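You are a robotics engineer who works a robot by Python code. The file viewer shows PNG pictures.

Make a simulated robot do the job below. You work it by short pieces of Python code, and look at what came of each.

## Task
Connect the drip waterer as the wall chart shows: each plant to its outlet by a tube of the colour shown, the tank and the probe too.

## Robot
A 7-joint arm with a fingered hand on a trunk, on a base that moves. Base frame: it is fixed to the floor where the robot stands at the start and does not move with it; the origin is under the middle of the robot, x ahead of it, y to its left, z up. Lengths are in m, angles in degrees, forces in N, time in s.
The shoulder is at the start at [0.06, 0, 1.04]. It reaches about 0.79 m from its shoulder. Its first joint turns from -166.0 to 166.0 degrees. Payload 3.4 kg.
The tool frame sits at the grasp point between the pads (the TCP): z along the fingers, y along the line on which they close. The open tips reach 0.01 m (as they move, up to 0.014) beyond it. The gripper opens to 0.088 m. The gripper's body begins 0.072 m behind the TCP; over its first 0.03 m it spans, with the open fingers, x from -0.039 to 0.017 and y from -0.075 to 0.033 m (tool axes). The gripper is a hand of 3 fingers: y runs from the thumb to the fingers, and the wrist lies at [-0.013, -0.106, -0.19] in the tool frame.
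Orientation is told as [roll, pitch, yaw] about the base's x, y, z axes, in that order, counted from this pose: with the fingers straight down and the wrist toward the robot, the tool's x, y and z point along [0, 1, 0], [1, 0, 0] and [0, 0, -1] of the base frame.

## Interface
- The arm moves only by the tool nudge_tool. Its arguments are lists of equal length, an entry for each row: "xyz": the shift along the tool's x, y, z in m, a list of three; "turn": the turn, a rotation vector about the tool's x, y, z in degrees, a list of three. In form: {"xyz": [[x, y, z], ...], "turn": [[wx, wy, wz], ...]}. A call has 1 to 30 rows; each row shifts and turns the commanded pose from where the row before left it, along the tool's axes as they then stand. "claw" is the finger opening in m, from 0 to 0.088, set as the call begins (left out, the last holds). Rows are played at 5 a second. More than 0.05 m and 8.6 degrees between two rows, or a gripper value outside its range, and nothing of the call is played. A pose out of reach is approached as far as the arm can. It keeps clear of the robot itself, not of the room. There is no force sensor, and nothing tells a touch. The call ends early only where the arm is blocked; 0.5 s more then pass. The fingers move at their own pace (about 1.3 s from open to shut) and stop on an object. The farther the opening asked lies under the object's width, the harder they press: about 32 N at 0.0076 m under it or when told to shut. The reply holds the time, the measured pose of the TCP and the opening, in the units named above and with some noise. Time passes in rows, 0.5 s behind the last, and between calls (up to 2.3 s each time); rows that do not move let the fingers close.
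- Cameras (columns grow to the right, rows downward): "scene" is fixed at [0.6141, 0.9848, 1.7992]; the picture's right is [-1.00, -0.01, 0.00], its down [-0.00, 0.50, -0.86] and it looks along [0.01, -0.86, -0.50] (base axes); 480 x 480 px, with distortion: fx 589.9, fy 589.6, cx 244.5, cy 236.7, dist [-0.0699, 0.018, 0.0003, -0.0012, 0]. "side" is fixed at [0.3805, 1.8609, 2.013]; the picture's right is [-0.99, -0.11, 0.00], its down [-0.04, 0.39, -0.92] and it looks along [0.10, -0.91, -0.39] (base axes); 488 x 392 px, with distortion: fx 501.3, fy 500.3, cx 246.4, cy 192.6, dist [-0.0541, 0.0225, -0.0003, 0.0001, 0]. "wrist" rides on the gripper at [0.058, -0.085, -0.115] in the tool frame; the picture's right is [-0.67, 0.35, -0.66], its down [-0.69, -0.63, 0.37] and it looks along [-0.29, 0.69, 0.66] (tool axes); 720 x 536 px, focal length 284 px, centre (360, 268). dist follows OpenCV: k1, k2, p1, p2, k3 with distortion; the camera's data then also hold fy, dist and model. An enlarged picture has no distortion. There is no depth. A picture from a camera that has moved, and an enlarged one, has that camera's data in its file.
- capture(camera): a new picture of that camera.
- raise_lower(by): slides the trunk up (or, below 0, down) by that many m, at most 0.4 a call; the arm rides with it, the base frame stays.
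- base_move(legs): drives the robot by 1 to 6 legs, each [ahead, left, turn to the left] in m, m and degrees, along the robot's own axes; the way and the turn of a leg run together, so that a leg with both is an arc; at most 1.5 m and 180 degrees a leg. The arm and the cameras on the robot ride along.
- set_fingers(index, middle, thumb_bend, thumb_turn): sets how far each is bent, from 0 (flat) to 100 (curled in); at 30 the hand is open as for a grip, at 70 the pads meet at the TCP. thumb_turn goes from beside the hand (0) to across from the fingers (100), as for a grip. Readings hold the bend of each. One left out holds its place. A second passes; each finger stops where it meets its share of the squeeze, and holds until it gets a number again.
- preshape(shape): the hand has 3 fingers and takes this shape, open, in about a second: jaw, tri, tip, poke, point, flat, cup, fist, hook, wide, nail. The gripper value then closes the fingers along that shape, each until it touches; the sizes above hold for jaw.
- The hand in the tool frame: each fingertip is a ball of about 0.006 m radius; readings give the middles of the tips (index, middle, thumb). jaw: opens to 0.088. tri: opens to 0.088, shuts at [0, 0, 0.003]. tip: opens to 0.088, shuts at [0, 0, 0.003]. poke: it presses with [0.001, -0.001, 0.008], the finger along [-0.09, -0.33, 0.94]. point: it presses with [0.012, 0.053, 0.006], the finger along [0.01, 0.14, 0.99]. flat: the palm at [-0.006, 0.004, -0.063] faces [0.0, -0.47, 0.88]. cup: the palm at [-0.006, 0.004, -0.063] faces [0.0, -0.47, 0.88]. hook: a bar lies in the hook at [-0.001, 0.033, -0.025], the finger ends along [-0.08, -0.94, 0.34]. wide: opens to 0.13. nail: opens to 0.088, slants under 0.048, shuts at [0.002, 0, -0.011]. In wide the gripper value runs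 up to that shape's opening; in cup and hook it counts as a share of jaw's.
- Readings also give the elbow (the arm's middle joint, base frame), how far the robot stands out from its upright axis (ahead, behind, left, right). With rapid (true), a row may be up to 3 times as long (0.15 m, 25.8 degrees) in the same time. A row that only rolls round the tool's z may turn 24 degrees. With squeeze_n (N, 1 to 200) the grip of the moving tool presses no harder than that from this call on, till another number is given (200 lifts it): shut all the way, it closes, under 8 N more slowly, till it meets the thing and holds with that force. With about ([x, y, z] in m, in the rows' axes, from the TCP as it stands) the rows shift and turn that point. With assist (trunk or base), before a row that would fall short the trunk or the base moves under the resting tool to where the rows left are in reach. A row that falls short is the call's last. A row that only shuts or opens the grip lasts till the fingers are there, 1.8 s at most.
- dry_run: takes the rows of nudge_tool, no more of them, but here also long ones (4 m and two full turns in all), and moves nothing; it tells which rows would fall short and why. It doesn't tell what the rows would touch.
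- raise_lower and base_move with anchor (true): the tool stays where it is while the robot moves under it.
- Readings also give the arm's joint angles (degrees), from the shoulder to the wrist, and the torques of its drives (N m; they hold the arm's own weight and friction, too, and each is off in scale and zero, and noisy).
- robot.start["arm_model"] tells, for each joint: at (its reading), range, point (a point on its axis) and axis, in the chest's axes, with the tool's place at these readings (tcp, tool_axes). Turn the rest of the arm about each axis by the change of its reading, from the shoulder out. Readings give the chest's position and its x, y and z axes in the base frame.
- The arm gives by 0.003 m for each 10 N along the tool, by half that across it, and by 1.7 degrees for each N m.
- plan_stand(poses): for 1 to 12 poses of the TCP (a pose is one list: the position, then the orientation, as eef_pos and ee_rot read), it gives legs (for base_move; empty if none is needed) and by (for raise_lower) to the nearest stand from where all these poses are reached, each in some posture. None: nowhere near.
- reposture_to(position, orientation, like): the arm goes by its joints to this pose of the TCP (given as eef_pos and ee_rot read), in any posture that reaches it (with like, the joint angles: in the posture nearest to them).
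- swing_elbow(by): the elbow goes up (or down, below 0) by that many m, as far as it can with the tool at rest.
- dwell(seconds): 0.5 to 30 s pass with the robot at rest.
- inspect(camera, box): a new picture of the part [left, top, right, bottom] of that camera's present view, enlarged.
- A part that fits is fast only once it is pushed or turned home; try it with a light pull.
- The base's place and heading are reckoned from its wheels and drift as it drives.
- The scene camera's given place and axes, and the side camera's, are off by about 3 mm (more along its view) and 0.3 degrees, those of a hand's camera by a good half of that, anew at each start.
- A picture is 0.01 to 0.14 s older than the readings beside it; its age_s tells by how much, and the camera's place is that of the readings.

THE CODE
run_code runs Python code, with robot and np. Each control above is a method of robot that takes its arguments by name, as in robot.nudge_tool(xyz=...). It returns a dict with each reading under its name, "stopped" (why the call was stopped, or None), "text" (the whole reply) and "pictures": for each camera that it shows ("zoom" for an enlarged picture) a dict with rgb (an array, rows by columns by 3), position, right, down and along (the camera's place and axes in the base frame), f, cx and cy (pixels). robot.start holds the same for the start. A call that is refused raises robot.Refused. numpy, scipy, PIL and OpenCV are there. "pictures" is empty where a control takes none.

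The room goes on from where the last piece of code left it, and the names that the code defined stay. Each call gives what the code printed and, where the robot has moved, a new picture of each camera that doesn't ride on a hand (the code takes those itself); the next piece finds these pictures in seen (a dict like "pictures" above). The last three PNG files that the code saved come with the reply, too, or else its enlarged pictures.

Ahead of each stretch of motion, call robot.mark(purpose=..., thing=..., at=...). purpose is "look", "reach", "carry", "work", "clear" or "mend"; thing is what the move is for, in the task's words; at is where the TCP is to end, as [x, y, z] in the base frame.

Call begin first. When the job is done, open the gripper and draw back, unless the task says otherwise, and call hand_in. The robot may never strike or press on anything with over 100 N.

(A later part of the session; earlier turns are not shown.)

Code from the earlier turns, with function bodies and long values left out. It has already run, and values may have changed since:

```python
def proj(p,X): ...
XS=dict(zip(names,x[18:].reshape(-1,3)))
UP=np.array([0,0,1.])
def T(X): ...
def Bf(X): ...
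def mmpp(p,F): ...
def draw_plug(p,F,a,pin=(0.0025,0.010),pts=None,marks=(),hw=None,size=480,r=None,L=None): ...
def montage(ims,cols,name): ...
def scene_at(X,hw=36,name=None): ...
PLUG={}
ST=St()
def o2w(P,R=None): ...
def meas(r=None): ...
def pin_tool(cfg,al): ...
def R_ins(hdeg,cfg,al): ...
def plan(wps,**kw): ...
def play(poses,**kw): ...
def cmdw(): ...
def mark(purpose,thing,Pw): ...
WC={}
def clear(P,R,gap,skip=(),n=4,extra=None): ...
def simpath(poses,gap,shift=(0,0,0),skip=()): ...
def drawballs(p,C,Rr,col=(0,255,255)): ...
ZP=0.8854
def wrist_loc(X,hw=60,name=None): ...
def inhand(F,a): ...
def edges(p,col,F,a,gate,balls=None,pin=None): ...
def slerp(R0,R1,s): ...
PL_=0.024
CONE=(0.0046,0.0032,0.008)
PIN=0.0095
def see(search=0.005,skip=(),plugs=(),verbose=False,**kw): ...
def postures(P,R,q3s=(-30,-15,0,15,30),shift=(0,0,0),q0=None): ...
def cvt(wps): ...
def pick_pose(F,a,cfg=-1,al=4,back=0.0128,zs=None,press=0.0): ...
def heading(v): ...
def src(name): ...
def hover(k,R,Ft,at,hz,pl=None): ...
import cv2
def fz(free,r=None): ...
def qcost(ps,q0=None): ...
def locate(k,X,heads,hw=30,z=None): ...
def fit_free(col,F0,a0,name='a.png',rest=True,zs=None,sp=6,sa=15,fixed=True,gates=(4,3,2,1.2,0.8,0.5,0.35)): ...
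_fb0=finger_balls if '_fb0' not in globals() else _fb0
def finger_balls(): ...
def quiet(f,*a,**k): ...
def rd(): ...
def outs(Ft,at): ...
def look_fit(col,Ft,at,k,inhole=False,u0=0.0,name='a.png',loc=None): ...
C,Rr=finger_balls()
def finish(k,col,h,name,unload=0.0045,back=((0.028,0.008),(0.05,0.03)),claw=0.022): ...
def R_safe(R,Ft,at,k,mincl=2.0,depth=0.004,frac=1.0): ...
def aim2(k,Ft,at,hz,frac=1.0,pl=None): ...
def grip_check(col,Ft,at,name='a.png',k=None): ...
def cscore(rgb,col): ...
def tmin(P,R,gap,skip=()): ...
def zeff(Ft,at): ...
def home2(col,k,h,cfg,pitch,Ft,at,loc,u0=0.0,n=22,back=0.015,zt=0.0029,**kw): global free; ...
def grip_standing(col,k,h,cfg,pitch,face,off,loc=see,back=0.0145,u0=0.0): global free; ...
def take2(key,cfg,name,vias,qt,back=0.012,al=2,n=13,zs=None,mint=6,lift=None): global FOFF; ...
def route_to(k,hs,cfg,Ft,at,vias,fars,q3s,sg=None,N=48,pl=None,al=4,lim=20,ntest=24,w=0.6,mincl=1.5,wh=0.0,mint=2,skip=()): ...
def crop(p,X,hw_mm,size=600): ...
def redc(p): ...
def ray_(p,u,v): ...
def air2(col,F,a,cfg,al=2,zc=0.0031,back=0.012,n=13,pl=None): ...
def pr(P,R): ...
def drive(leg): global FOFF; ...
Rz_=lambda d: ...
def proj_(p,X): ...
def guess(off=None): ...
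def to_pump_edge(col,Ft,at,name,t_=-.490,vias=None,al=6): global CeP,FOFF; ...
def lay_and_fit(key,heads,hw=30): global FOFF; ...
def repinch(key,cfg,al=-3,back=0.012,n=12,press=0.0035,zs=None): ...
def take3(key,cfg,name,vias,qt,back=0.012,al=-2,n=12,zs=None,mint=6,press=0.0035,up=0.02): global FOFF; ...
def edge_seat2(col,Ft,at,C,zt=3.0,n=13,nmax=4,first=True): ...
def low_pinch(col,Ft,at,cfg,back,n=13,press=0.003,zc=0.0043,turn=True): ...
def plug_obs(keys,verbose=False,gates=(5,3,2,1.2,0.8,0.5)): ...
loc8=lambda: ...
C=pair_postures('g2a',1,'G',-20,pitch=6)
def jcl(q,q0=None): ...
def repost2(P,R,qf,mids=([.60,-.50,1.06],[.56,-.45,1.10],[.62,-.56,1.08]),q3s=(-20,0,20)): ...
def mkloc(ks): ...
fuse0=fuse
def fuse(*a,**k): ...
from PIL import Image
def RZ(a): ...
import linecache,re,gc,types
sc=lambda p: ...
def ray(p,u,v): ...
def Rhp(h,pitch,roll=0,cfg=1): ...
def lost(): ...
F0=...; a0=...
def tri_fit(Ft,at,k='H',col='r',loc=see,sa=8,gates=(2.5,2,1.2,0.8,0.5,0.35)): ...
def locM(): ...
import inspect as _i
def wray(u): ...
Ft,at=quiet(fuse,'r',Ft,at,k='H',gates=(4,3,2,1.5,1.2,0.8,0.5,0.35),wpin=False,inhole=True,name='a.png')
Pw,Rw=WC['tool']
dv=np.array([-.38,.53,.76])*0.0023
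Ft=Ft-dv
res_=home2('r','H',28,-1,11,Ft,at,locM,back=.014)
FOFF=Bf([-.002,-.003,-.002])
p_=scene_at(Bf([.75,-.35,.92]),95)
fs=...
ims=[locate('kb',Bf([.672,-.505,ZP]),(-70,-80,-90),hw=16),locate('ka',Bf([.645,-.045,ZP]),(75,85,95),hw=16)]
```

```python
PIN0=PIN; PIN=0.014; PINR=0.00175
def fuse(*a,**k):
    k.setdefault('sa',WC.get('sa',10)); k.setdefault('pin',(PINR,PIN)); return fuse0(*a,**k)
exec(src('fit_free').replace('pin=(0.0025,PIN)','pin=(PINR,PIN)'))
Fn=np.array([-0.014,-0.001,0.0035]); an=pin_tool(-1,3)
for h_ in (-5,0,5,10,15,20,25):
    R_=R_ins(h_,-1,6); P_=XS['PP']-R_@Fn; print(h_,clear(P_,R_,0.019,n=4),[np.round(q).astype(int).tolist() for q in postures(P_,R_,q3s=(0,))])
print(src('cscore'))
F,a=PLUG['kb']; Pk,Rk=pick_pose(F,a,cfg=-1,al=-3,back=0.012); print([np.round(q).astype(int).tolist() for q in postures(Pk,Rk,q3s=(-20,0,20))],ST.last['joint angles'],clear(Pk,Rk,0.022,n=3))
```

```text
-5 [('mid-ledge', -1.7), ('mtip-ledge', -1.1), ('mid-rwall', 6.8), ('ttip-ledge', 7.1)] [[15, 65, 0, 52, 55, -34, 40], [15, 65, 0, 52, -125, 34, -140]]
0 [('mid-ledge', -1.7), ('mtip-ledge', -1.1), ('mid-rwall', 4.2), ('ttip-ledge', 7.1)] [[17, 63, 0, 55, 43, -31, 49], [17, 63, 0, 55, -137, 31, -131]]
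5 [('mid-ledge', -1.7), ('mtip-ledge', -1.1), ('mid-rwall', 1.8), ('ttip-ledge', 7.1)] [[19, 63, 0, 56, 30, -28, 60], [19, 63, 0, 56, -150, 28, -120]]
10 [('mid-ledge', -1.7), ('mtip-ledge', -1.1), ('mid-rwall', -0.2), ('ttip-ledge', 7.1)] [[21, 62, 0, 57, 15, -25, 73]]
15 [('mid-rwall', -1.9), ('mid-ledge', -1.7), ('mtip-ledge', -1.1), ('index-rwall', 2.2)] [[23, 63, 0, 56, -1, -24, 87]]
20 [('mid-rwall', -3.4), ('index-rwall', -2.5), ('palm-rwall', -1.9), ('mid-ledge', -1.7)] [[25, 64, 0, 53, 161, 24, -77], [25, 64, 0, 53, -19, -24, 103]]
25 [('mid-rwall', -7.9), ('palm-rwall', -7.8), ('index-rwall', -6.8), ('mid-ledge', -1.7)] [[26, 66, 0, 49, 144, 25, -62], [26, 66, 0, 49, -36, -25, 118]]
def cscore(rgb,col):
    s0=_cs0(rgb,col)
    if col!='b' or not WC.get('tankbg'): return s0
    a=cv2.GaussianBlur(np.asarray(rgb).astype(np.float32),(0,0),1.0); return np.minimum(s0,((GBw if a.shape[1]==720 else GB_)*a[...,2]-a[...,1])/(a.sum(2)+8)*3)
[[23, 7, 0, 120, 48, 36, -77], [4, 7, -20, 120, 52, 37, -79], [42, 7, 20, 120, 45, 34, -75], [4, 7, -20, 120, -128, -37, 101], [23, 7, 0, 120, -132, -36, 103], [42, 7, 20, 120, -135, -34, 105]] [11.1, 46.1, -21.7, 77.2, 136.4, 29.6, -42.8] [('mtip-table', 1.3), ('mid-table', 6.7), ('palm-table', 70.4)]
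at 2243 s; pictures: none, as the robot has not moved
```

```python
quiet(guess)
res_=take3('kb',-1,'black probe plug',[(0.3,Bf([.85,-.655,1.0])),(0.62,Bf([.73,-.59,.97]))],(23,7,0,120,48,36,-77),back=0.012,al=-3,n=12,press=0.0045)
if res_: Ft,at,z_=res_
```

```text
[[4, 5, -20, 119, 48, 39, -75], [23, 5, 0, 119, 45, 38, -73], [42, 5, 20, 119, 43, 37, -72]]
qcost (np.float64(6.5879745848208415), np.float64(258.63158976636316), np.float64(29.6), 3.876735064166709e-05, [-8, 5, -31, 119, 49, 39, -75])
sim (18, [('mtip-table', 19.4), ('mid-table', 24.9), ('palm-rwall', 30.4), ('mid-rwall', 31.7), ('index-rwall', 35.4)], [-8, 5, -31, 119, 49, 39, -75], 0.0)
tubes {'g3': ('index', 286.5), 'y1': ('index', 221.2), 'g1': ('index', 324.6), 'b1': ('index', 181.7), 'y2': ('ttip', 199.3), 'r2': ('mid', 162.1), 'g2': ('ttip', 113.5)}
None [-5.6, 5.6, -28.8, 118.6, 48.6, 38.8, -74.9]
[ 0.6783 -0.5371  0.8852] head -69.1 slope 1.3 [58, 96] 11.2 [0.06 0.14 0.08 0.35 0.36]
[-16.9  -0.5  21.2] [-0.999  0.035 -0.026] [-1.9 -1.  -1. ]
down [ 0.6768 -0.5227  0.8901] 4.9 -1.1 None
  t 2252.9 z 10.19 al 2.2 ay 0.0 face x -24.4 out [6.3 7.8 7. ] n [23, 35] gap 0.0032
[[0.0067, 0.0051, 0.0036], [-0.009, 0.0071, 0.0027], [-0.0004, -0.014, 0.0032]] mean out 7.0
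at 2253 s; pictures: scene, side, c.png, a.png
```

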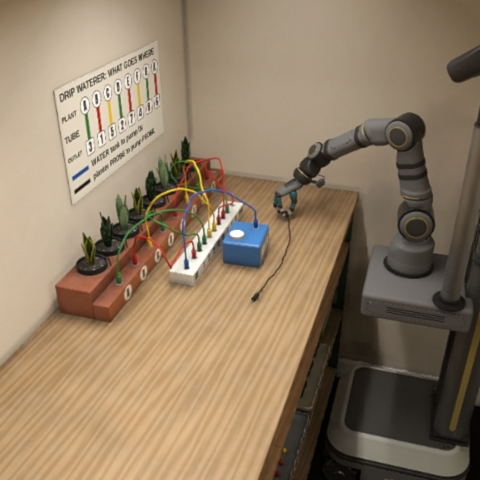

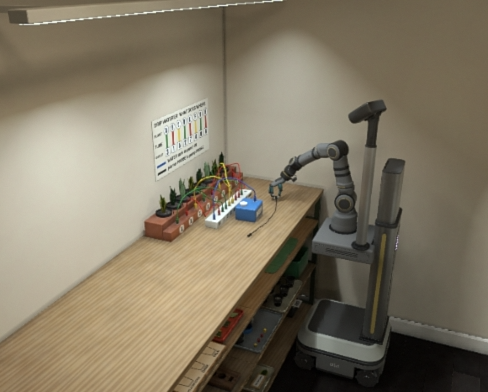

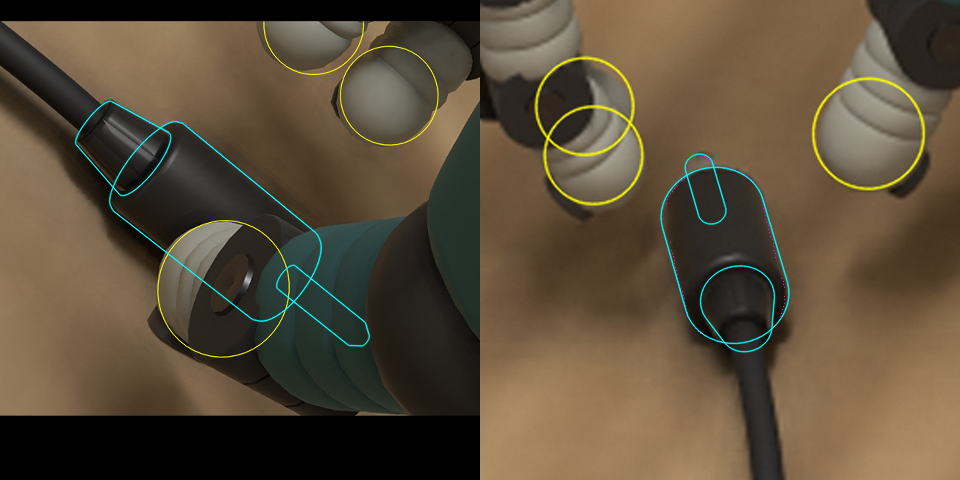

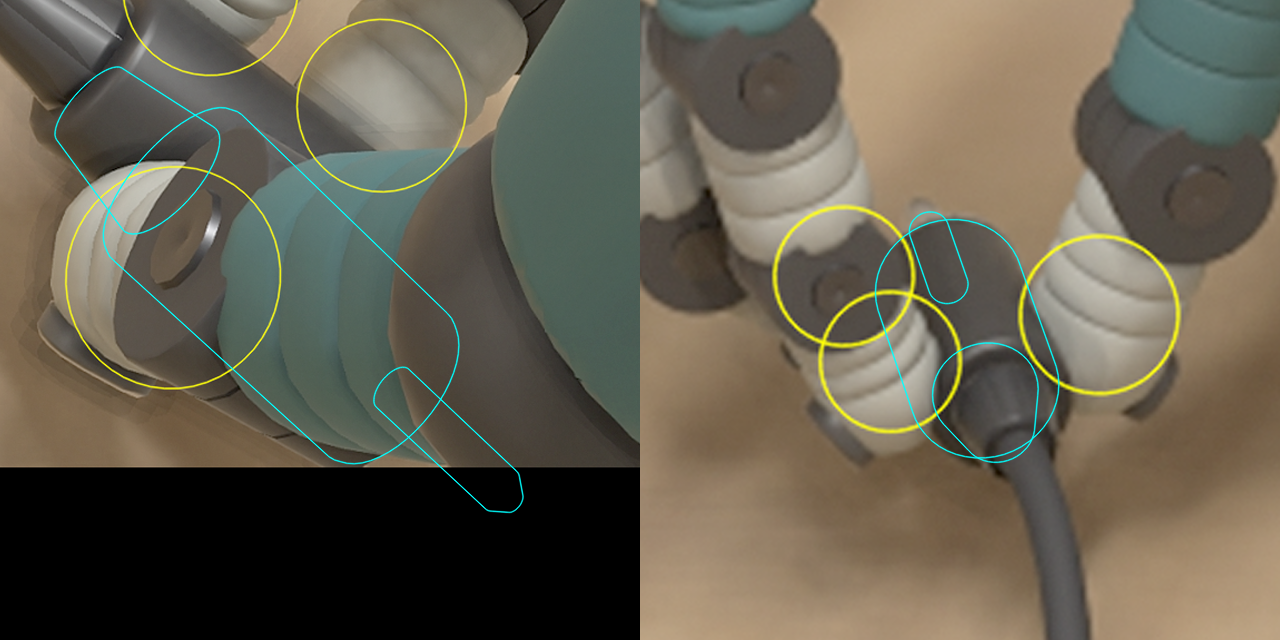

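```python
print(src('finger_balls')); print(src('wrist_loc'))
quiet(guess); Pw,Rw=WC['tool']; Fn=np.array([-0.014,-0.001,0.004]); an=pin_tool(-1,0); Xn=Pw+Rw@(Fn-0.008*an)
wz=wrist_loc(Xn,50); sz=scene_at(Xn,10); Wz=np.asarray(wz['rgb']); Sz=np.asarray(sz['rgb']); print(Wz.shape,Sz.shape)
def ks(rgb):
    a=cv2.GaussianBlur(np.asarray(rgb).astype(np.float32),(0,0),1.0); V=a.max(2); return (a[...,0]-a[...,2])/(V+10),(a[...,1]-a[...,0])/(V+10),V
o=[]
for im in (Wz,Sz):
    rb,gr,V=ks(im); g_=lambda x:np.repeat(np.clip(x,0,255).astype(np.uint8)[...,None],3,2)
    o.append(np.hstack([cv2.resize(x,(480,400)) for x in (im,g_(128+rb*500),g_(V))]))
Image.fromarray(np.vstack(o)).save('b.png')
```

```text
(536, 720, 3) (480, 480, 3)
at 2253 s; pictures: b.png
```

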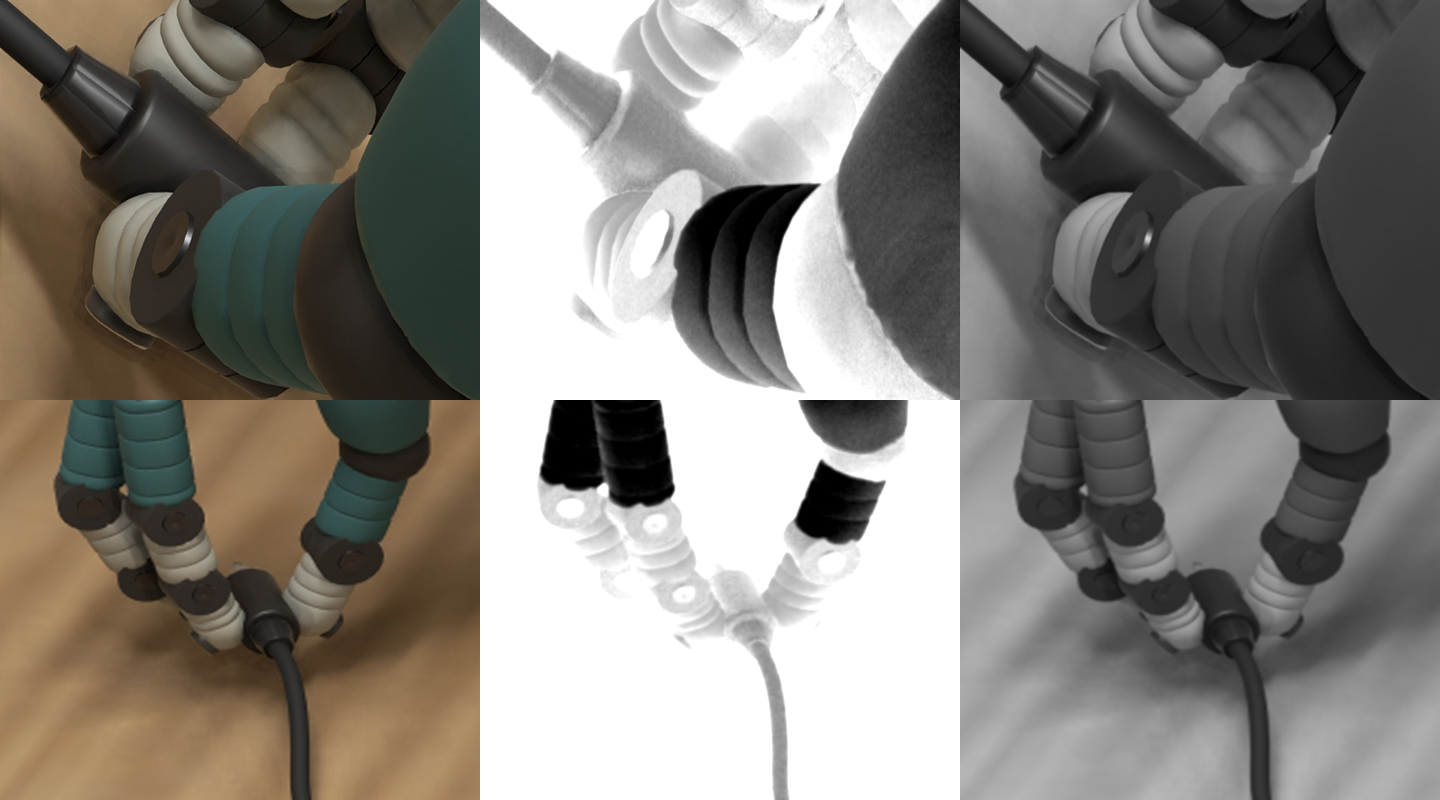

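```python
_cs1=cscore
def cscore(rgb,col):
    if col!='k': return _cs1(rgb,col)
    rb,gr,V=ks(rgb); return np.minimum(np.minimum((92-V)/300,(0.19 if np.asarray(rgb).shape[1]==720 else 0.25)-rb),0.05-gr)
Ft,at,z_,al_=grip_check('k',np.array([-0.0135,-0.001,0.004]),pin_tool(-1,0)); print(outs(Ft,at))
Image.fromarray(np.hstack([cv2.resize(((cscore(im,'k')>0)*255).astype(np.uint8),(480,400)) for im in (Wz,Sz)])).save('b.png')
```

```text
t 2252.9 z 4.03 al 12.1 ay -0.06 face x -15.5 out [-1.2  3.   0.7] n [25, 31] gap 0.0032
0.7901470375383746
at 2253 s; pictures: a.png, b.png
```

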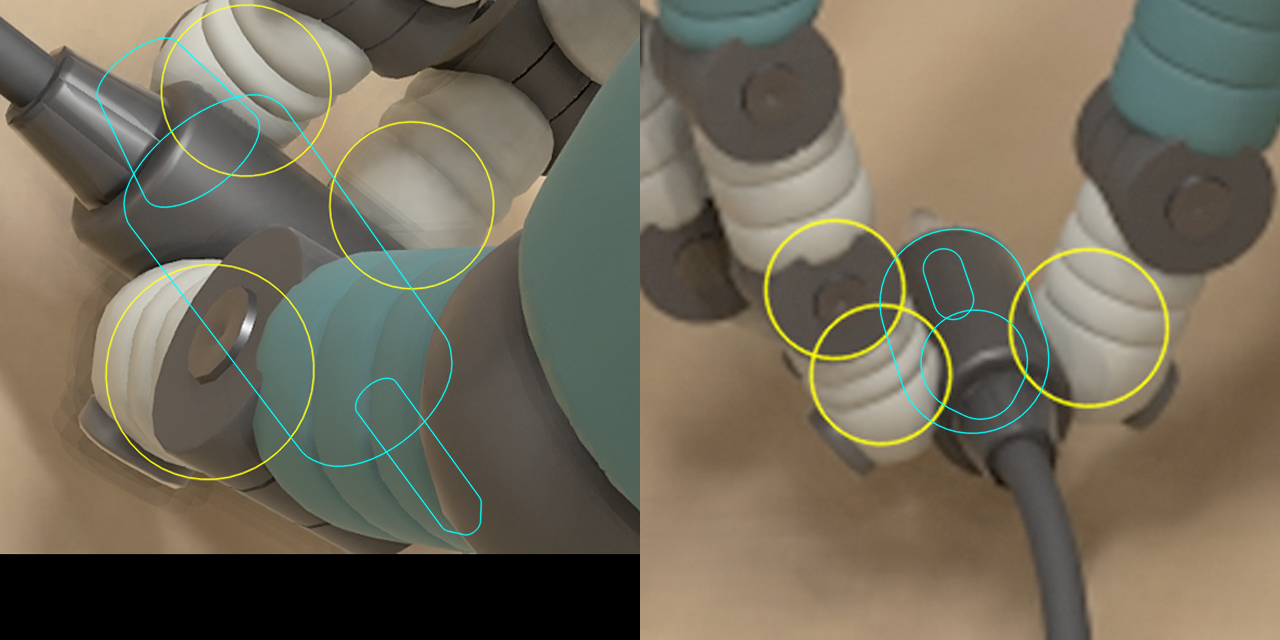

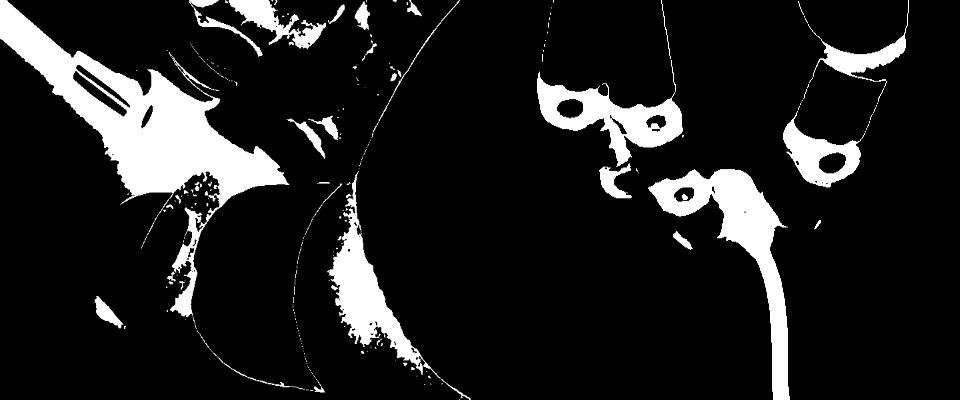

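```python
def multi(col,starts,k=None,name='a.png',loc=guess,**kw):
    quiet(loc); T0=(WC['tool'],WC['pose']); best=None
    for M,a0 in starts:
        WC['tool'],WC['pose']=T0; a0=np.array(a0,float); a0/=np.linalg.norm(a0); M=np.array(M)/1000
        F2,a2=quiet(fuse,col,M+0.012*a0,a0,k=k,name=name,gates=(2.5,2,1.2,0.8,0.5,0.35),y0=M[1],sy=1.2,sv=1.5,**kw); s_=sum(WC['ne'])-2*WC['so'].cost; print('  ',np.round((F2-0.012*a2)*1000,1),np.round(a2,2),WC['ne'],round(s_))
        if best is None or s_>best[0]: best=(s_,F2,a2)
    WC['tool'],WC['pose']=T0; _,F2,a2=best; F2,a2=quiet(fuse,col,F2,a2,k=k,name=name,gates=(1.2,0.8,0.5,0.35),y0=(F2-0.012*a2)[1],sy=1.2,sv=1.5,**kw); print(np.round((F2-0.012*a2)*1000,1),np.round(a2,2),WC['ne'],'mean out',round(outs(F2,a2),2)); return F2,a2
Ft,at=multi('k',[((-1.5,-3,6.5),(-1,0.08,-0.08)),((-1,-3,5),(-1,0.15,-0.05))])
```

```text
[-4.4 -3.1  5.2] [-1.    0.08  0.03] [27, 40] 57
   [-4.6 -3.1  5.1] [-1.    0.08  0.03] [31, 42] 62
[-5.5 -3.3  4.9] [-1.    0.08  0.06] [26, 31] mean out 1.46
at 2253 s; pictures: a.png
```

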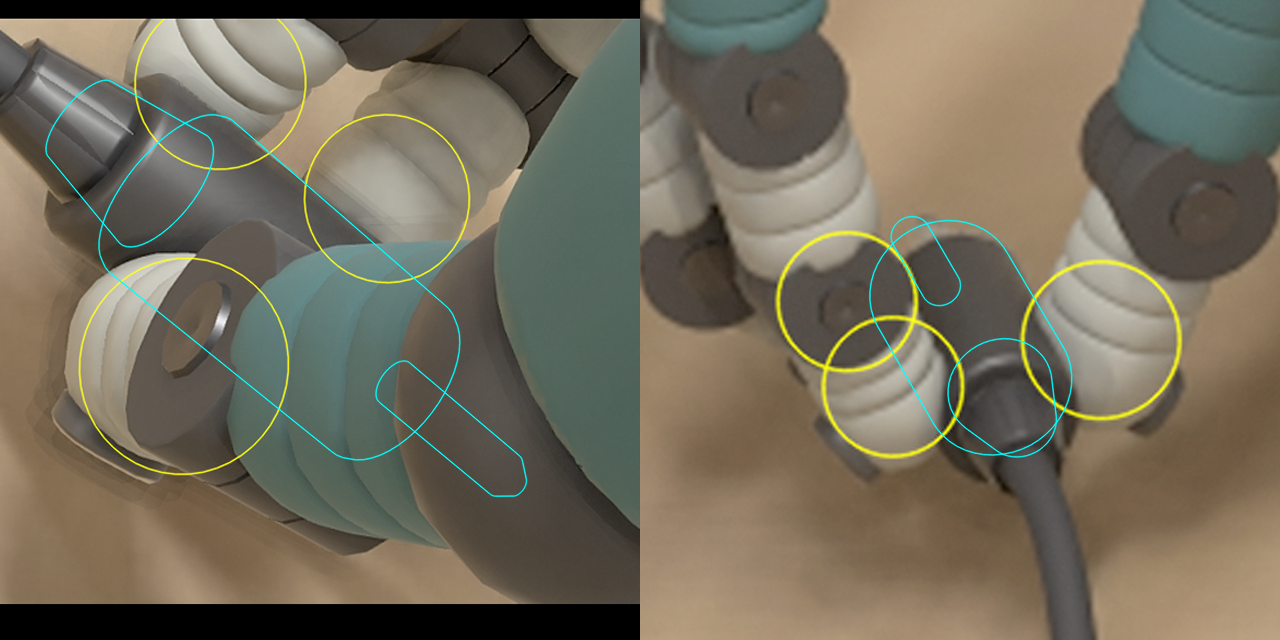

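```python
def cscore(rgb,col):
    if col!='k': return _cs1(rgb,col)
    rb,gr,V=ks(rgb); return np.minimum(np.minimum((100-V)/300,0.31-rb),0.05-gr)
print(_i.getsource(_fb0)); print(src('hidden')); print(src('outline'))
quiet(guess); Pw,Rw=WC['tool']; C,Rr=finger_balls(); a0=np.array([-1,.08,-.03]); a0/=np.linalg.norm(a0); F0=np.array([-.001,-.003,.0058])+.012*a0; F,a=Pw+Rw@F0,Rw@a0
o=[]
for p_ in (wrist_loc(F-0.008*a,50),scene_at(F-0.012*a,10)):
    ed=edges(p_,'k',F,a,2,(Pw+C@Rw.T,Rr)); q_=dict(p_); q_['rgb']=drawballs(p_,Pw+C@Rw.T,Rr[0] if False else 0.006,(255,255,0)); o.append(draw_plug(q_,F,a,pts=ed[2],size=640,hw=24/mmpp(p_,F),pin=(PINR,PIN)))
montage(o,2,'a.png')
```

```text
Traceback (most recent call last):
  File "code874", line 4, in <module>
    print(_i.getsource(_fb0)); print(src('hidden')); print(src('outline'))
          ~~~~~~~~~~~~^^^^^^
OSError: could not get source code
at 2253 s; pictures: none, as the robot has not moved
```

```python
quiet(guess); Pw,Rw=WC['tool']; C,Rr=finger_balls(); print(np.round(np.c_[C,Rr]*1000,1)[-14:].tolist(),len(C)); a0=np.array([-1,.08,-.03]); a0/=np.linalg.norm(a0); F0=np.array([-.001,-.003,.0058])+.012*a0; F,a=Pw+Rw@F0,Rw@a0
o=[]
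for p_ in (wrist_loc(F-0.008*a,50),scene_at(F-0.012*a,10)):
    ed=edges(p_,'k',F,a,2,(Pw+C@Rw.T,Rr)); q_=dict(p_); im=np.array(p_['rgb']).copy()
    for x_,r_ in zip(Pw+C@Rw.T,Rr):
        u=proj(p_,x_); cv2.circle(im,(int(u[0]),int(u[1])),int(r_*1000/mmpp(p_,x_)),(255,255,0),1)
    for u in ed[2]: cv2.circle(im,(int(u[0]),int(u[1])),2,(255,0,255),-1)
    q_['rgb']=im; o.append(draw_plug(q_,F,a,size=640,hw=24/mmpp(p_,F),pin=(PINR,PIN)))
montage(o,2,'a.png'); print(src('outline'))
```

```text
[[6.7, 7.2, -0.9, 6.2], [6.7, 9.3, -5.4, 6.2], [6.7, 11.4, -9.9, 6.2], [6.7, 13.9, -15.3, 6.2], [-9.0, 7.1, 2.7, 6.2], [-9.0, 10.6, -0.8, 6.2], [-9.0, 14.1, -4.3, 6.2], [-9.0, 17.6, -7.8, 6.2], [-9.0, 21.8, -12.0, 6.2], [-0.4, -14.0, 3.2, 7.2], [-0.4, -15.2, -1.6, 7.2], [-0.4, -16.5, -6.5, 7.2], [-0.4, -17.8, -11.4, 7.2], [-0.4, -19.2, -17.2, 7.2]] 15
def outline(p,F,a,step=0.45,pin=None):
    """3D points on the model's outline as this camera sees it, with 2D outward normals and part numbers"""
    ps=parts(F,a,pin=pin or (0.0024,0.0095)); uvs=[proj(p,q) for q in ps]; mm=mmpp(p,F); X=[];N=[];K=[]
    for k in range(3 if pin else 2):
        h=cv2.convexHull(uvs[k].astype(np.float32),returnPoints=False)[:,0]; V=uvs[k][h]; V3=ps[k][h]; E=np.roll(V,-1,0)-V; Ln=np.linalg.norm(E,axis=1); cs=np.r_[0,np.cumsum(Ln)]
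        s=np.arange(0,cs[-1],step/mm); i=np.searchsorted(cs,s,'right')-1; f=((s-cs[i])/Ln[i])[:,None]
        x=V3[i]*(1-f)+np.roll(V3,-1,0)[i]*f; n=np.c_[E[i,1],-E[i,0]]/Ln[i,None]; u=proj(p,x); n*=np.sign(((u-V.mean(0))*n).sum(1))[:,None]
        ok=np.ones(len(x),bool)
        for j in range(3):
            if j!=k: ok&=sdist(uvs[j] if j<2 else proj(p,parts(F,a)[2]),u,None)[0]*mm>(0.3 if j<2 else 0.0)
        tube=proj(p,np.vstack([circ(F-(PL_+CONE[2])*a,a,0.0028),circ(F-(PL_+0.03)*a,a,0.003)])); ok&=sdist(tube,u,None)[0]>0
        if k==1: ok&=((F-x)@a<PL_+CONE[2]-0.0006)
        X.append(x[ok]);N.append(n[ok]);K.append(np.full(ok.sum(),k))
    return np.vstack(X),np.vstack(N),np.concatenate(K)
at 2253 s; pictures: a.png
```

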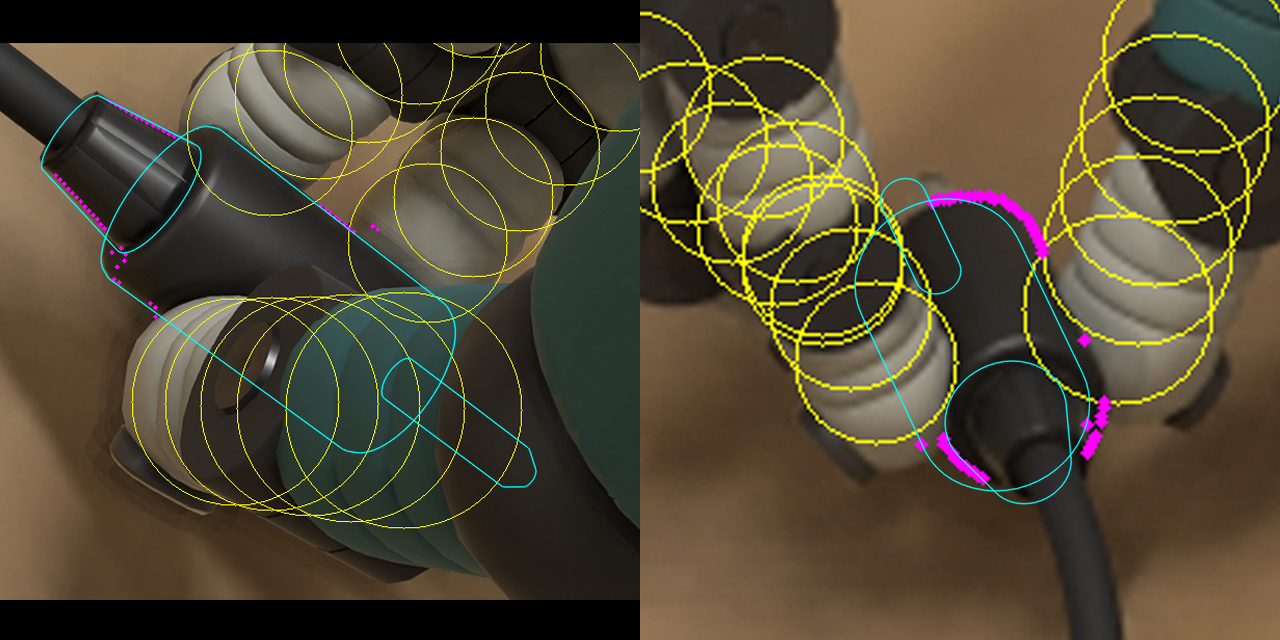

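```python
print(CONE,PL_)
mark('mend','black probe plug',cmdw()[0]-UP*0.012); Pc,Rc=cmdw(); r=quiet(play,plan([(Pc-UP*0.0125,Rc,2)])); Pc,Rc=cmdw(); r=quiet(play,plan([(Pc,Rc,2),(Pc+UP*0.014,Rc,2)]),claw=0.024,squeeze_n=8); quiet(guess)
F,a=fit_free('k',*PLUG['kb'],name='c.png'); PLUG['kb']=(F,a)
Pk,Rk=pick_pose(F,a,cfg=-1,al=-4.5,back=0.012); r=quiet(play,plan([(Pk-FOFF+UP*0.012,Rk,2)]),claw=0.022,squeeze_n=20); quiet(guess)
F,a=fit_free('k',F,a,name='c.png',sp=2,sa=5); PLUG['kb']=(F,a); Ft,at=inhand(F,a); print(np.round(Ft*1000,1),np.round(at,3))
if WC['ne'][0]>40:
    Ft,at,z_,al_=low_pinch('k',Ft,at,-1,0.012,n=12,press=0.004); print(ST.last['fingertips'],'mean out',round(outs(Ft,at),2))
```

```text
(0.0046, 0.0032, 0.008) 0.024
[ 0.679  -0.5356  0.886 ] head -65.3 slope 1.7 [87, 56] 10.9 [0.06 0.13 0.08 0.35 0.49]
[ 0.6788 -0.536   0.8856] head -65.7 slope 0.8 [73, 65] 8.3 [0.06 0.15 0.07 0.37 0.39]
[-15.3  -0.5  15.4] [-0.997 -0.008 -0.07 ]
down [ 0.6747 -0.5202  0.89  ] 3.7 -0.9 None
  t 2263.3 z 4.41 al -2.4 ay 0.0 face x -15.5 out [1.9 0.6 1.6] n [33, 44] gap 0.0108
[[0.004, 0.0099, 0.0027], [-0.0093, 0.0102, 0.0035], [0.0008, -0.0105, 0.0029]] mean out 1.41
at 2263 s; pictures: scene, side, c.png, a.png
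```

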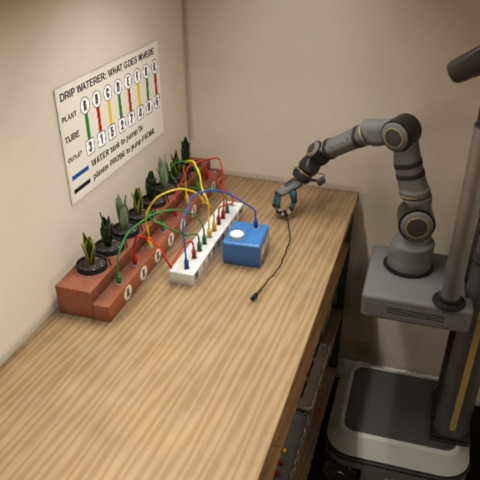

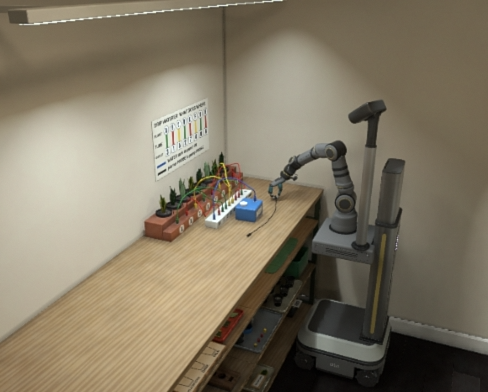

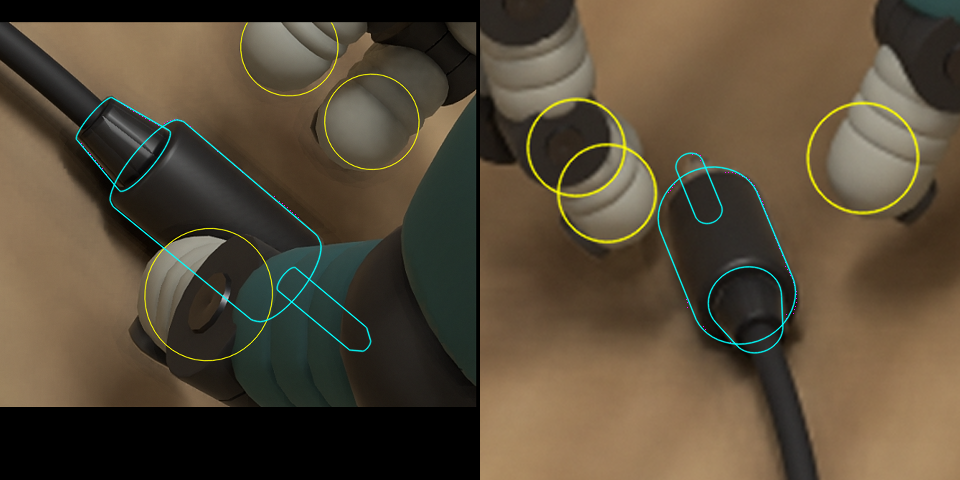

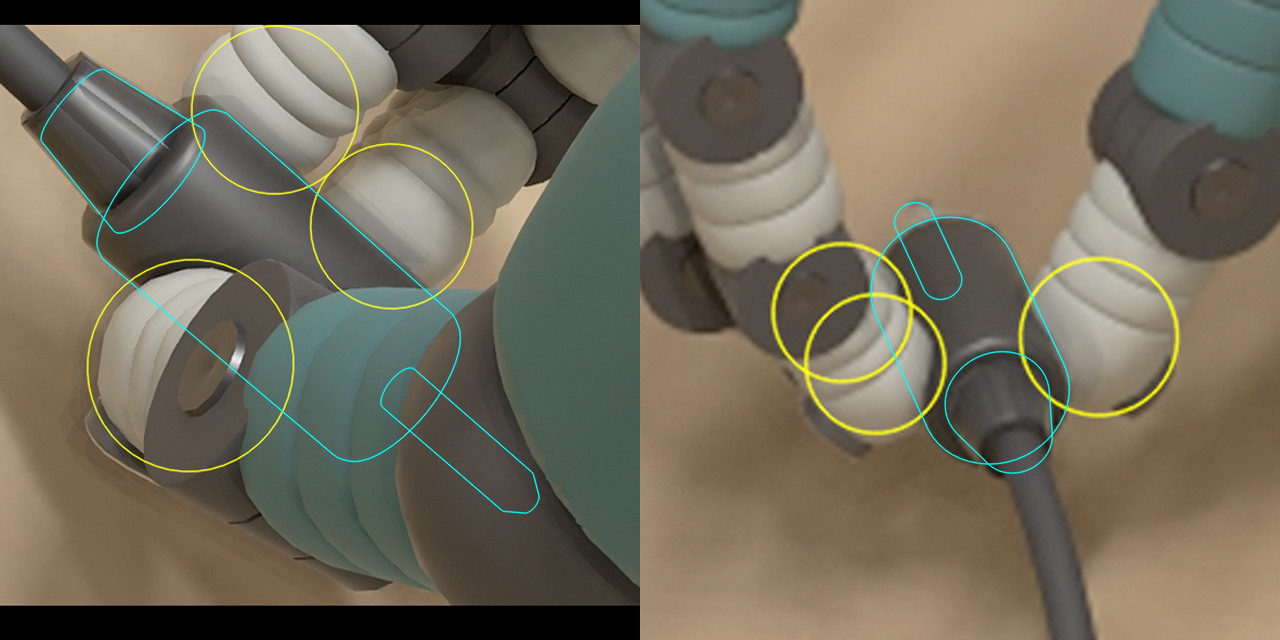

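```python
CONE0=CONE; CONE=(0.0044,0.0029,0.008)
Ft=Ft-0.0012*at; Ft,at,z_,al_=grip_check('k',Ft,at)
quiet(guess)
vias=[(0.25,Bf([.72,-.60,.95])),(0.55,Bf([.83,-.68,1.0])),(0.85,Bf([.955,-.70,.985]))]
ps=route_to('PP',[0,-4],-1,Ft,at,vias,[Bf([.63,-.35,.89]),Bf([.66,-.40,.89]),Bf([.72,-.45,.89])],q3s=(-20,0,20),al=2,N=20,ntest=8)
```

```text
t 2263.3 z 4.45 al -2.3 ay 0.0 face x -13.9 out [1.9 0.6 1.6] n [51, 41] gap 0.0108
[(-4, [5, 67, -20, 53, 54, -33, 62]), (-4, [5, 67, -20, 53, -126, 33, -118]), (0, [7, 66, -20, 55, -136, 32, -109]), (0, [7, 66, -20, 55, 44, -32, 71]), (-4, [15, 65, 0, 53, 44, -39, 54]), (-4, [15, 65, 0, 53, -136, 39, -126])]
h 0 cost 1.14 rot 177 4.3 s end clear [('mid-ledge', 5.0), ('mid-rwall', 7.2), ('wrist-table', 7.6)] tilt [-0.  0.]
plug [(-70, -2), (-75, -9), (-80, -15), (-85, -22), (-91, -29), (-108, -20), (-124, 1), (-134, 23), (-139, 47), (-140, 72), (178, 89), (150, 90)]
out [ 0.21  0.15  0.08  0.02 -0.06 -0.05 -0.04 -0.1  -0.28 -0.5  -0.6  -0.6 ]
qcost (np.float64(9.760500782138713), np.float64(515.5431996722775), np.float64(0.9068753737288047), 7.684099555758772e-05, [28, 67, 23, 54, 26, -41, 48])
sim (27, [('mid-rwall', 8.1), ('mid-ledge', 15.6), ('ttip-box', 15.9), ('mtip-box', 16.2), ('index-rwall', 18.3)], [28, 67, 23, 54, 26, -41, 48], 0.0001)
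tubes {'g3': ('index', 295.6), 'y1': ('wrist', 227.7), 'g1': ('index', 333.8), 'b1': ('index', 192.9), 'y2': ('cam', 180.1), 'r2': ('cam', 146.9), 'g2': ('wrist', 115.0)}
at 2263 s; pictures: a.png
```

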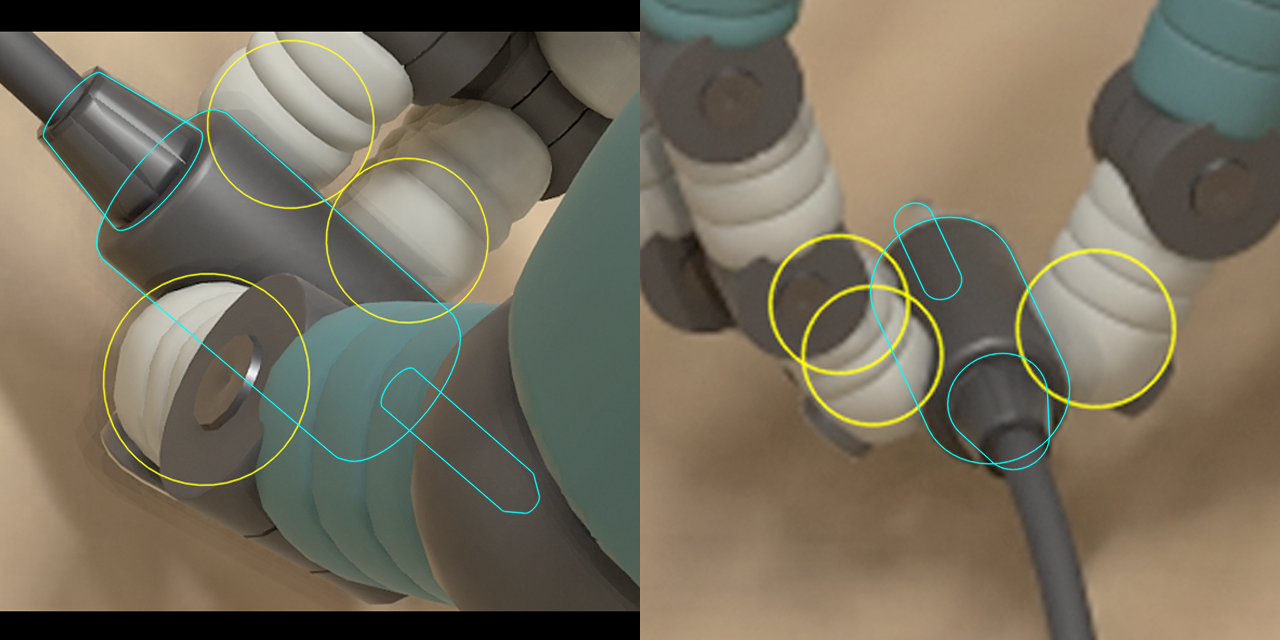

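```python
Pw,Rw=WC['tool']; Rend=R_safe(R_ins(0,-1,2),Ft,at,'PP',mincl=1.0,depth=0.003); Pend=hover('PP',Rend,Ft,at,0.005)
p1=plan(cvt([(Bf([.72,-.60,.95]),slerp(Rw,Rend,.25),4),(Bf([.83,-.675,1.02]),slerp(Rw,Rend,.7),5),(Bf([.945,-.70,1.025]),Rend,5),(Pend+UP*0.02,Rend,3),(Pend,Rend,2)])); q_=qcost(p1); c_=simpath(p1,0.008)[1]; print(q_,c_[:3])
use=p1 if (q_[0]<16 and q_[3]<0.001 and abs(q_[4][5])>12 and c_[0][1]>4) else ps
mark('carry','black plug into planter PROBE',XS['PP']+UP*0.03); r=quiet(play,use); print(use is p1,r['stopped'],r['joint angles'],r['finger_gap'],r['fingertips'])
Ft,at,e=look_fit('k',Ft,at,'PP',loc=see); print([o[0] for o in WC['obs']])
```

```text
(np.float64(74.19725381630498), np.float64(630.0766071963136), np.float64(35.484933519711994), 0.20212474833832084, [46, 97, 95, 55, 164, 45, -172]) [('arm-table', 4.3), ('mid-rwall', 8.1), ('mid-ledge', 15.6)]
False None [28.3, 67.4, 25.1, 54.1, 25.5, -41.5, 47.3] 0.0087 [[0.0041, 0.0092, 0.0035], [-0.0093, 0.0102, 0.0035], [-0.0003, -0.0108, 0.0033]]
  tip [-2.41  0.73  2.72] tilt [-3.9 -3.3] Mt [-2.2 -0.3  5.5] al -6.2 [53, 49] 8.8 t-c [-3.8  0.6 -3.1] gap 0.0087
[]
at 2269 s; pictures: scene, side, a.png
```

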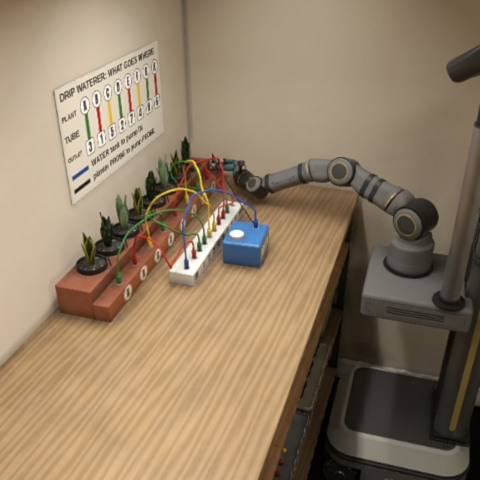

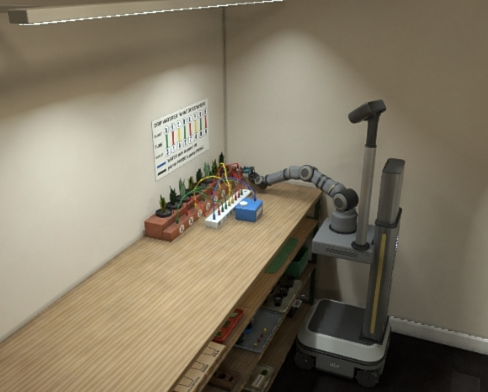

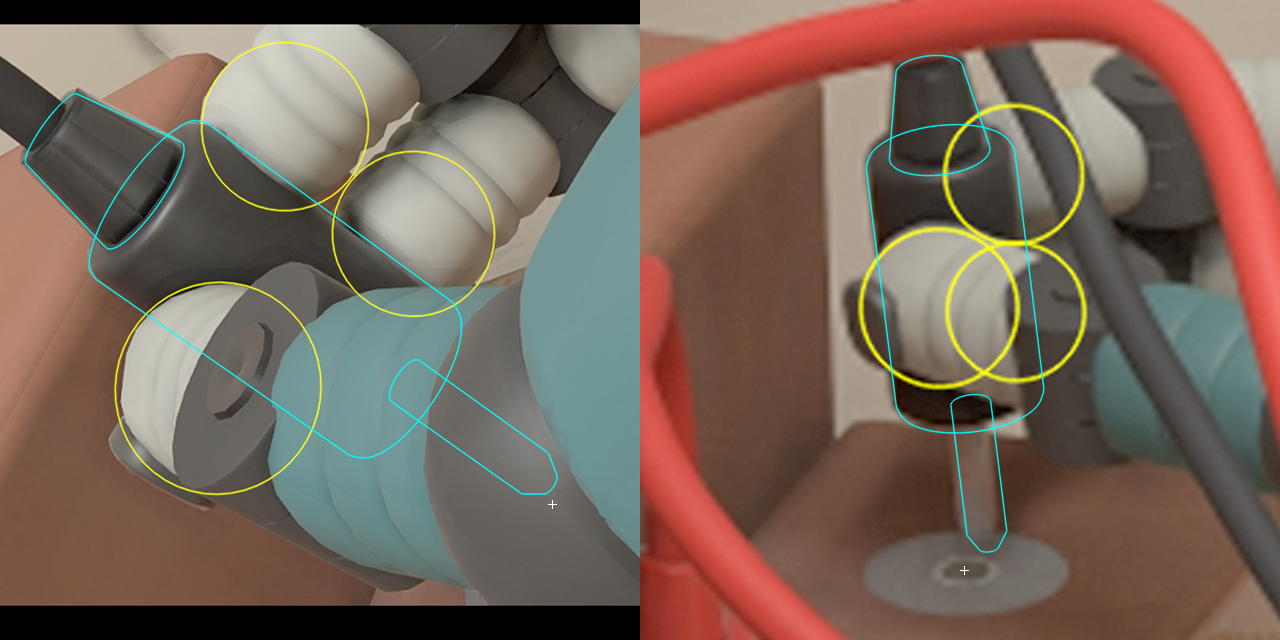

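```python
exec(_i.getsource(fuse0).replace('def fuse(','def fuse1(').replace("(Pw+e+C@Rw.T,Rr),None)]","(Pw+e+C@Rw.T,Rr),pin if WC.get('spin') else None)]"))
def fuse(*a,**k):
    k.setdefault('sa',WC.get('sa',10)); k.setdefault('pin',(PINR,PIN)); return fuse1(*a,**k)
def with_red(f):
    def g(*a,**k):
        global CONE,PIN
        s_=(CONE,PIN); CONE,PIN=CONE0,PIN0
        try: return f(*a,**k)
        finally: CONE,PIN=s_
    return g
WC['doff']=-0.003; locP=with_red(mkloc(('H',))); locP(); WC['spin']=True
Ft,at,e=look_fit('k',Ft,at,'PP',loc=locP); print([o[0] for o in WC['obs']],np.round(T(WC['tool'][0]-o2w(*meas())[0])*1000,1))
Image.fromarray(robot.capture(camera='wrist')['pictures']['wrist']['rgb']).save('b.png')
```

```text
loc ['pH'] cost 0.9 tool-reading mm [-0.9 -3.9 -3.4] tool-cmd [-1.4 -3.  -4.1] sd [3.15 1.37 2.11] rot [-0.  0.  0.]
loc ['pH'] t-m [-3.  -3.6 -2.1] t-c [-3.5 -2.8 -2.8]
  tip [-0.24 -2.95  1.91] tilt [-2.1 -4.8] Mt [-2.3  0.   5.9] al -4.4 [53, 95] 9.7 t-c [-2.7 -2.1 -3.8] gap 0.0087
['pH'] [-2.2 -2.9 -3.1]
at 2269 s; pictures: a.png, b.png
```

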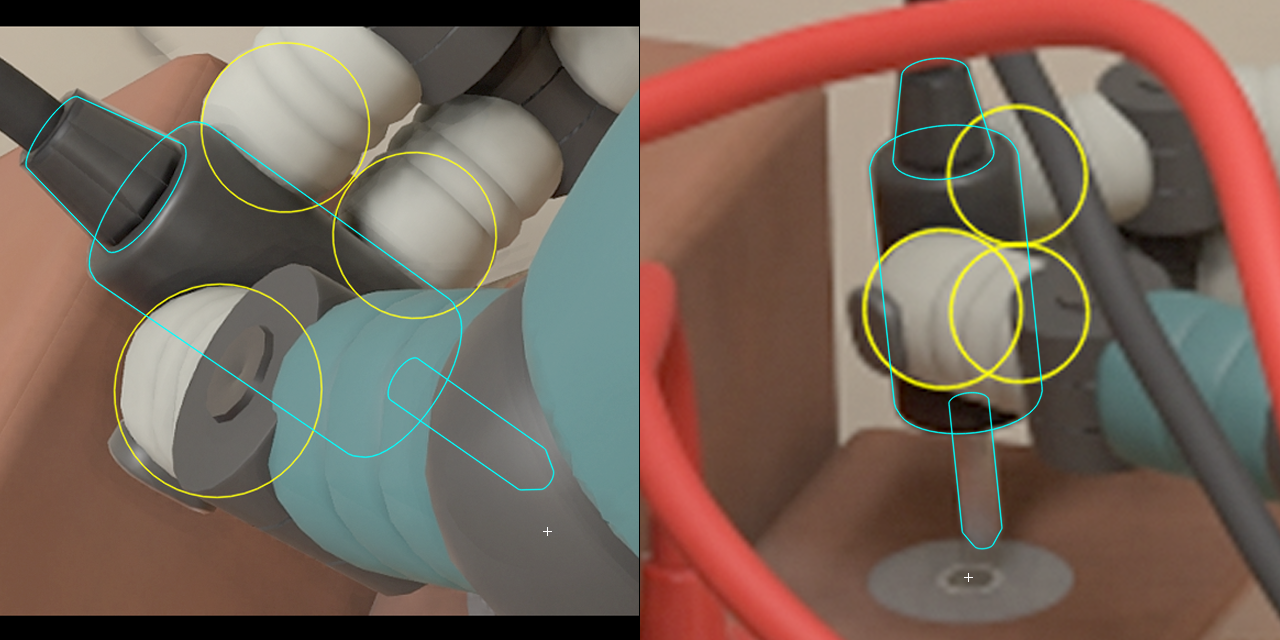

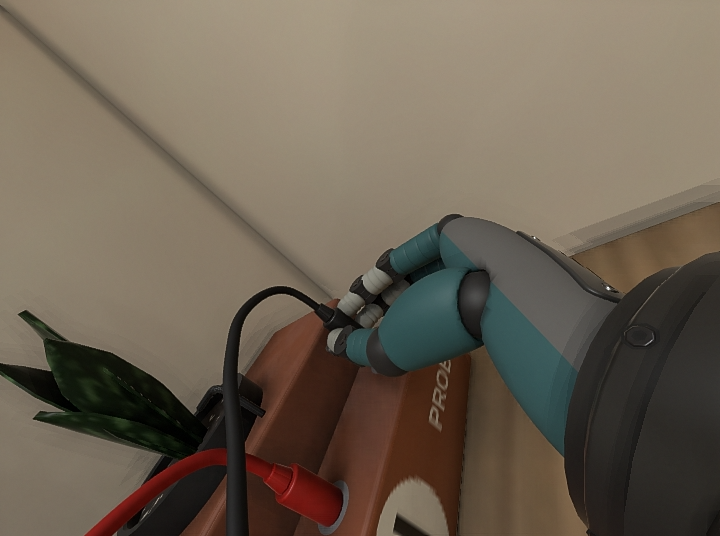

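```python
mark('work','black plug into planter PROBE',XS['PP']+UP*0.018); P2,R2=aim2('PP',Ft,at,0.0012); r=quiet(play,plan([(P2,R2,2)])); free=np.array(r['joint torques'])
Ft,at,e=look_fit('k',Ft,at,'PP',loc=locP); print(r['fingertips'])
```

```text
tip [-1.13  0.81  0.14] tilt [-2.4  2.8] Mt [-2.4 -0.2  5.9] al -6.7 [55, 103] 10.1 t-c [-2.9 -2.6 -4.9] gap 0.0088
[[0.0041, 0.0092, 0.0035], [-0.0102, 0.0104, 0.0023], [-0.0005, -0.0114, 0.0017]]
at 2270 s; pictures: scene, side, a.png
```

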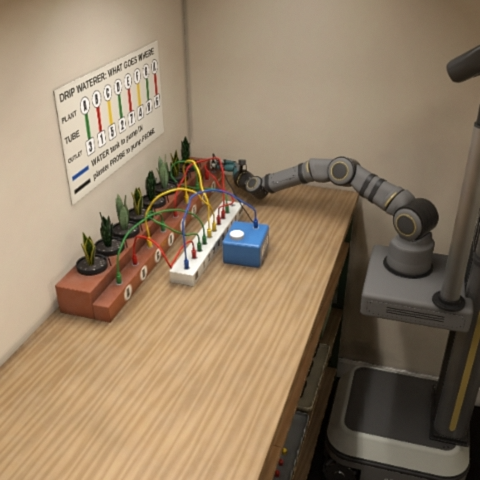

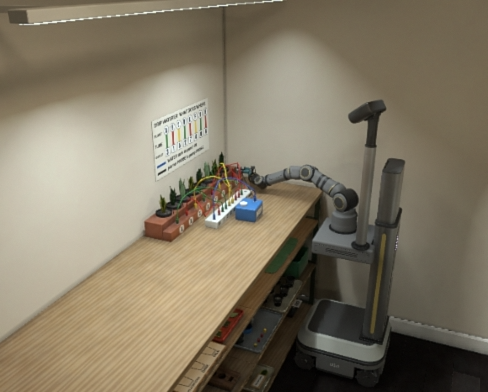

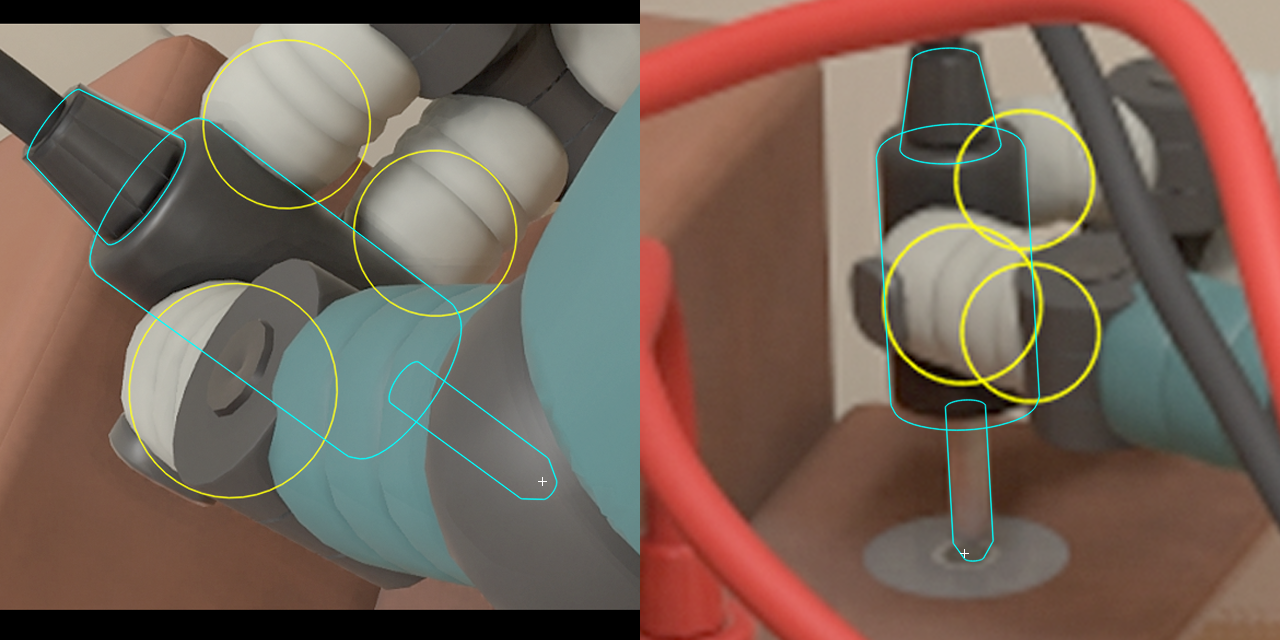

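```python
Pc,Rc=cmdw(); e_=Bf([-1.0,1.1,0])/1000
r=quiet(play,plan([(Pc-e_,Rc,1),(Pc-e_-UP*0.0032,Rc,2)])); print(rd(),fz(free),r['fingertips'],r['finger_gap'])
Ft,at,e=look_fit('k',Ft,at,'PP',loc=locP)
p_=scene_at(XS['PP']+UP*0.008,5); im=np.asarray(p_['rgb']).astype(float); Image.fromarray(np.clip(255*(im/im.max())**0.7,0,255).astype(np.uint8)).resize((720,720),Image.LANCZOS).save('b.png')
```

```text
[ 0.9793 -0.7071  0.9579] [ 5.6 -2.7 -0. ] [[0.0041, 0.0092, 0.0035], [-0.0102, 0.0104, 0.0023], [-0.0005, -0.0114, 0.0017]] 0.0088
  tip [ 0.08 -0.36 -1.34] tilt [-2.   2.7] Mt [-2.2 -0.2  5.9] al -6.2 [56, 108] 13.5 t-c [-2.8 -2.7 -3.3] gap 0.0088
at 2272 s; pictures: scene, side, a.png, b.png
```

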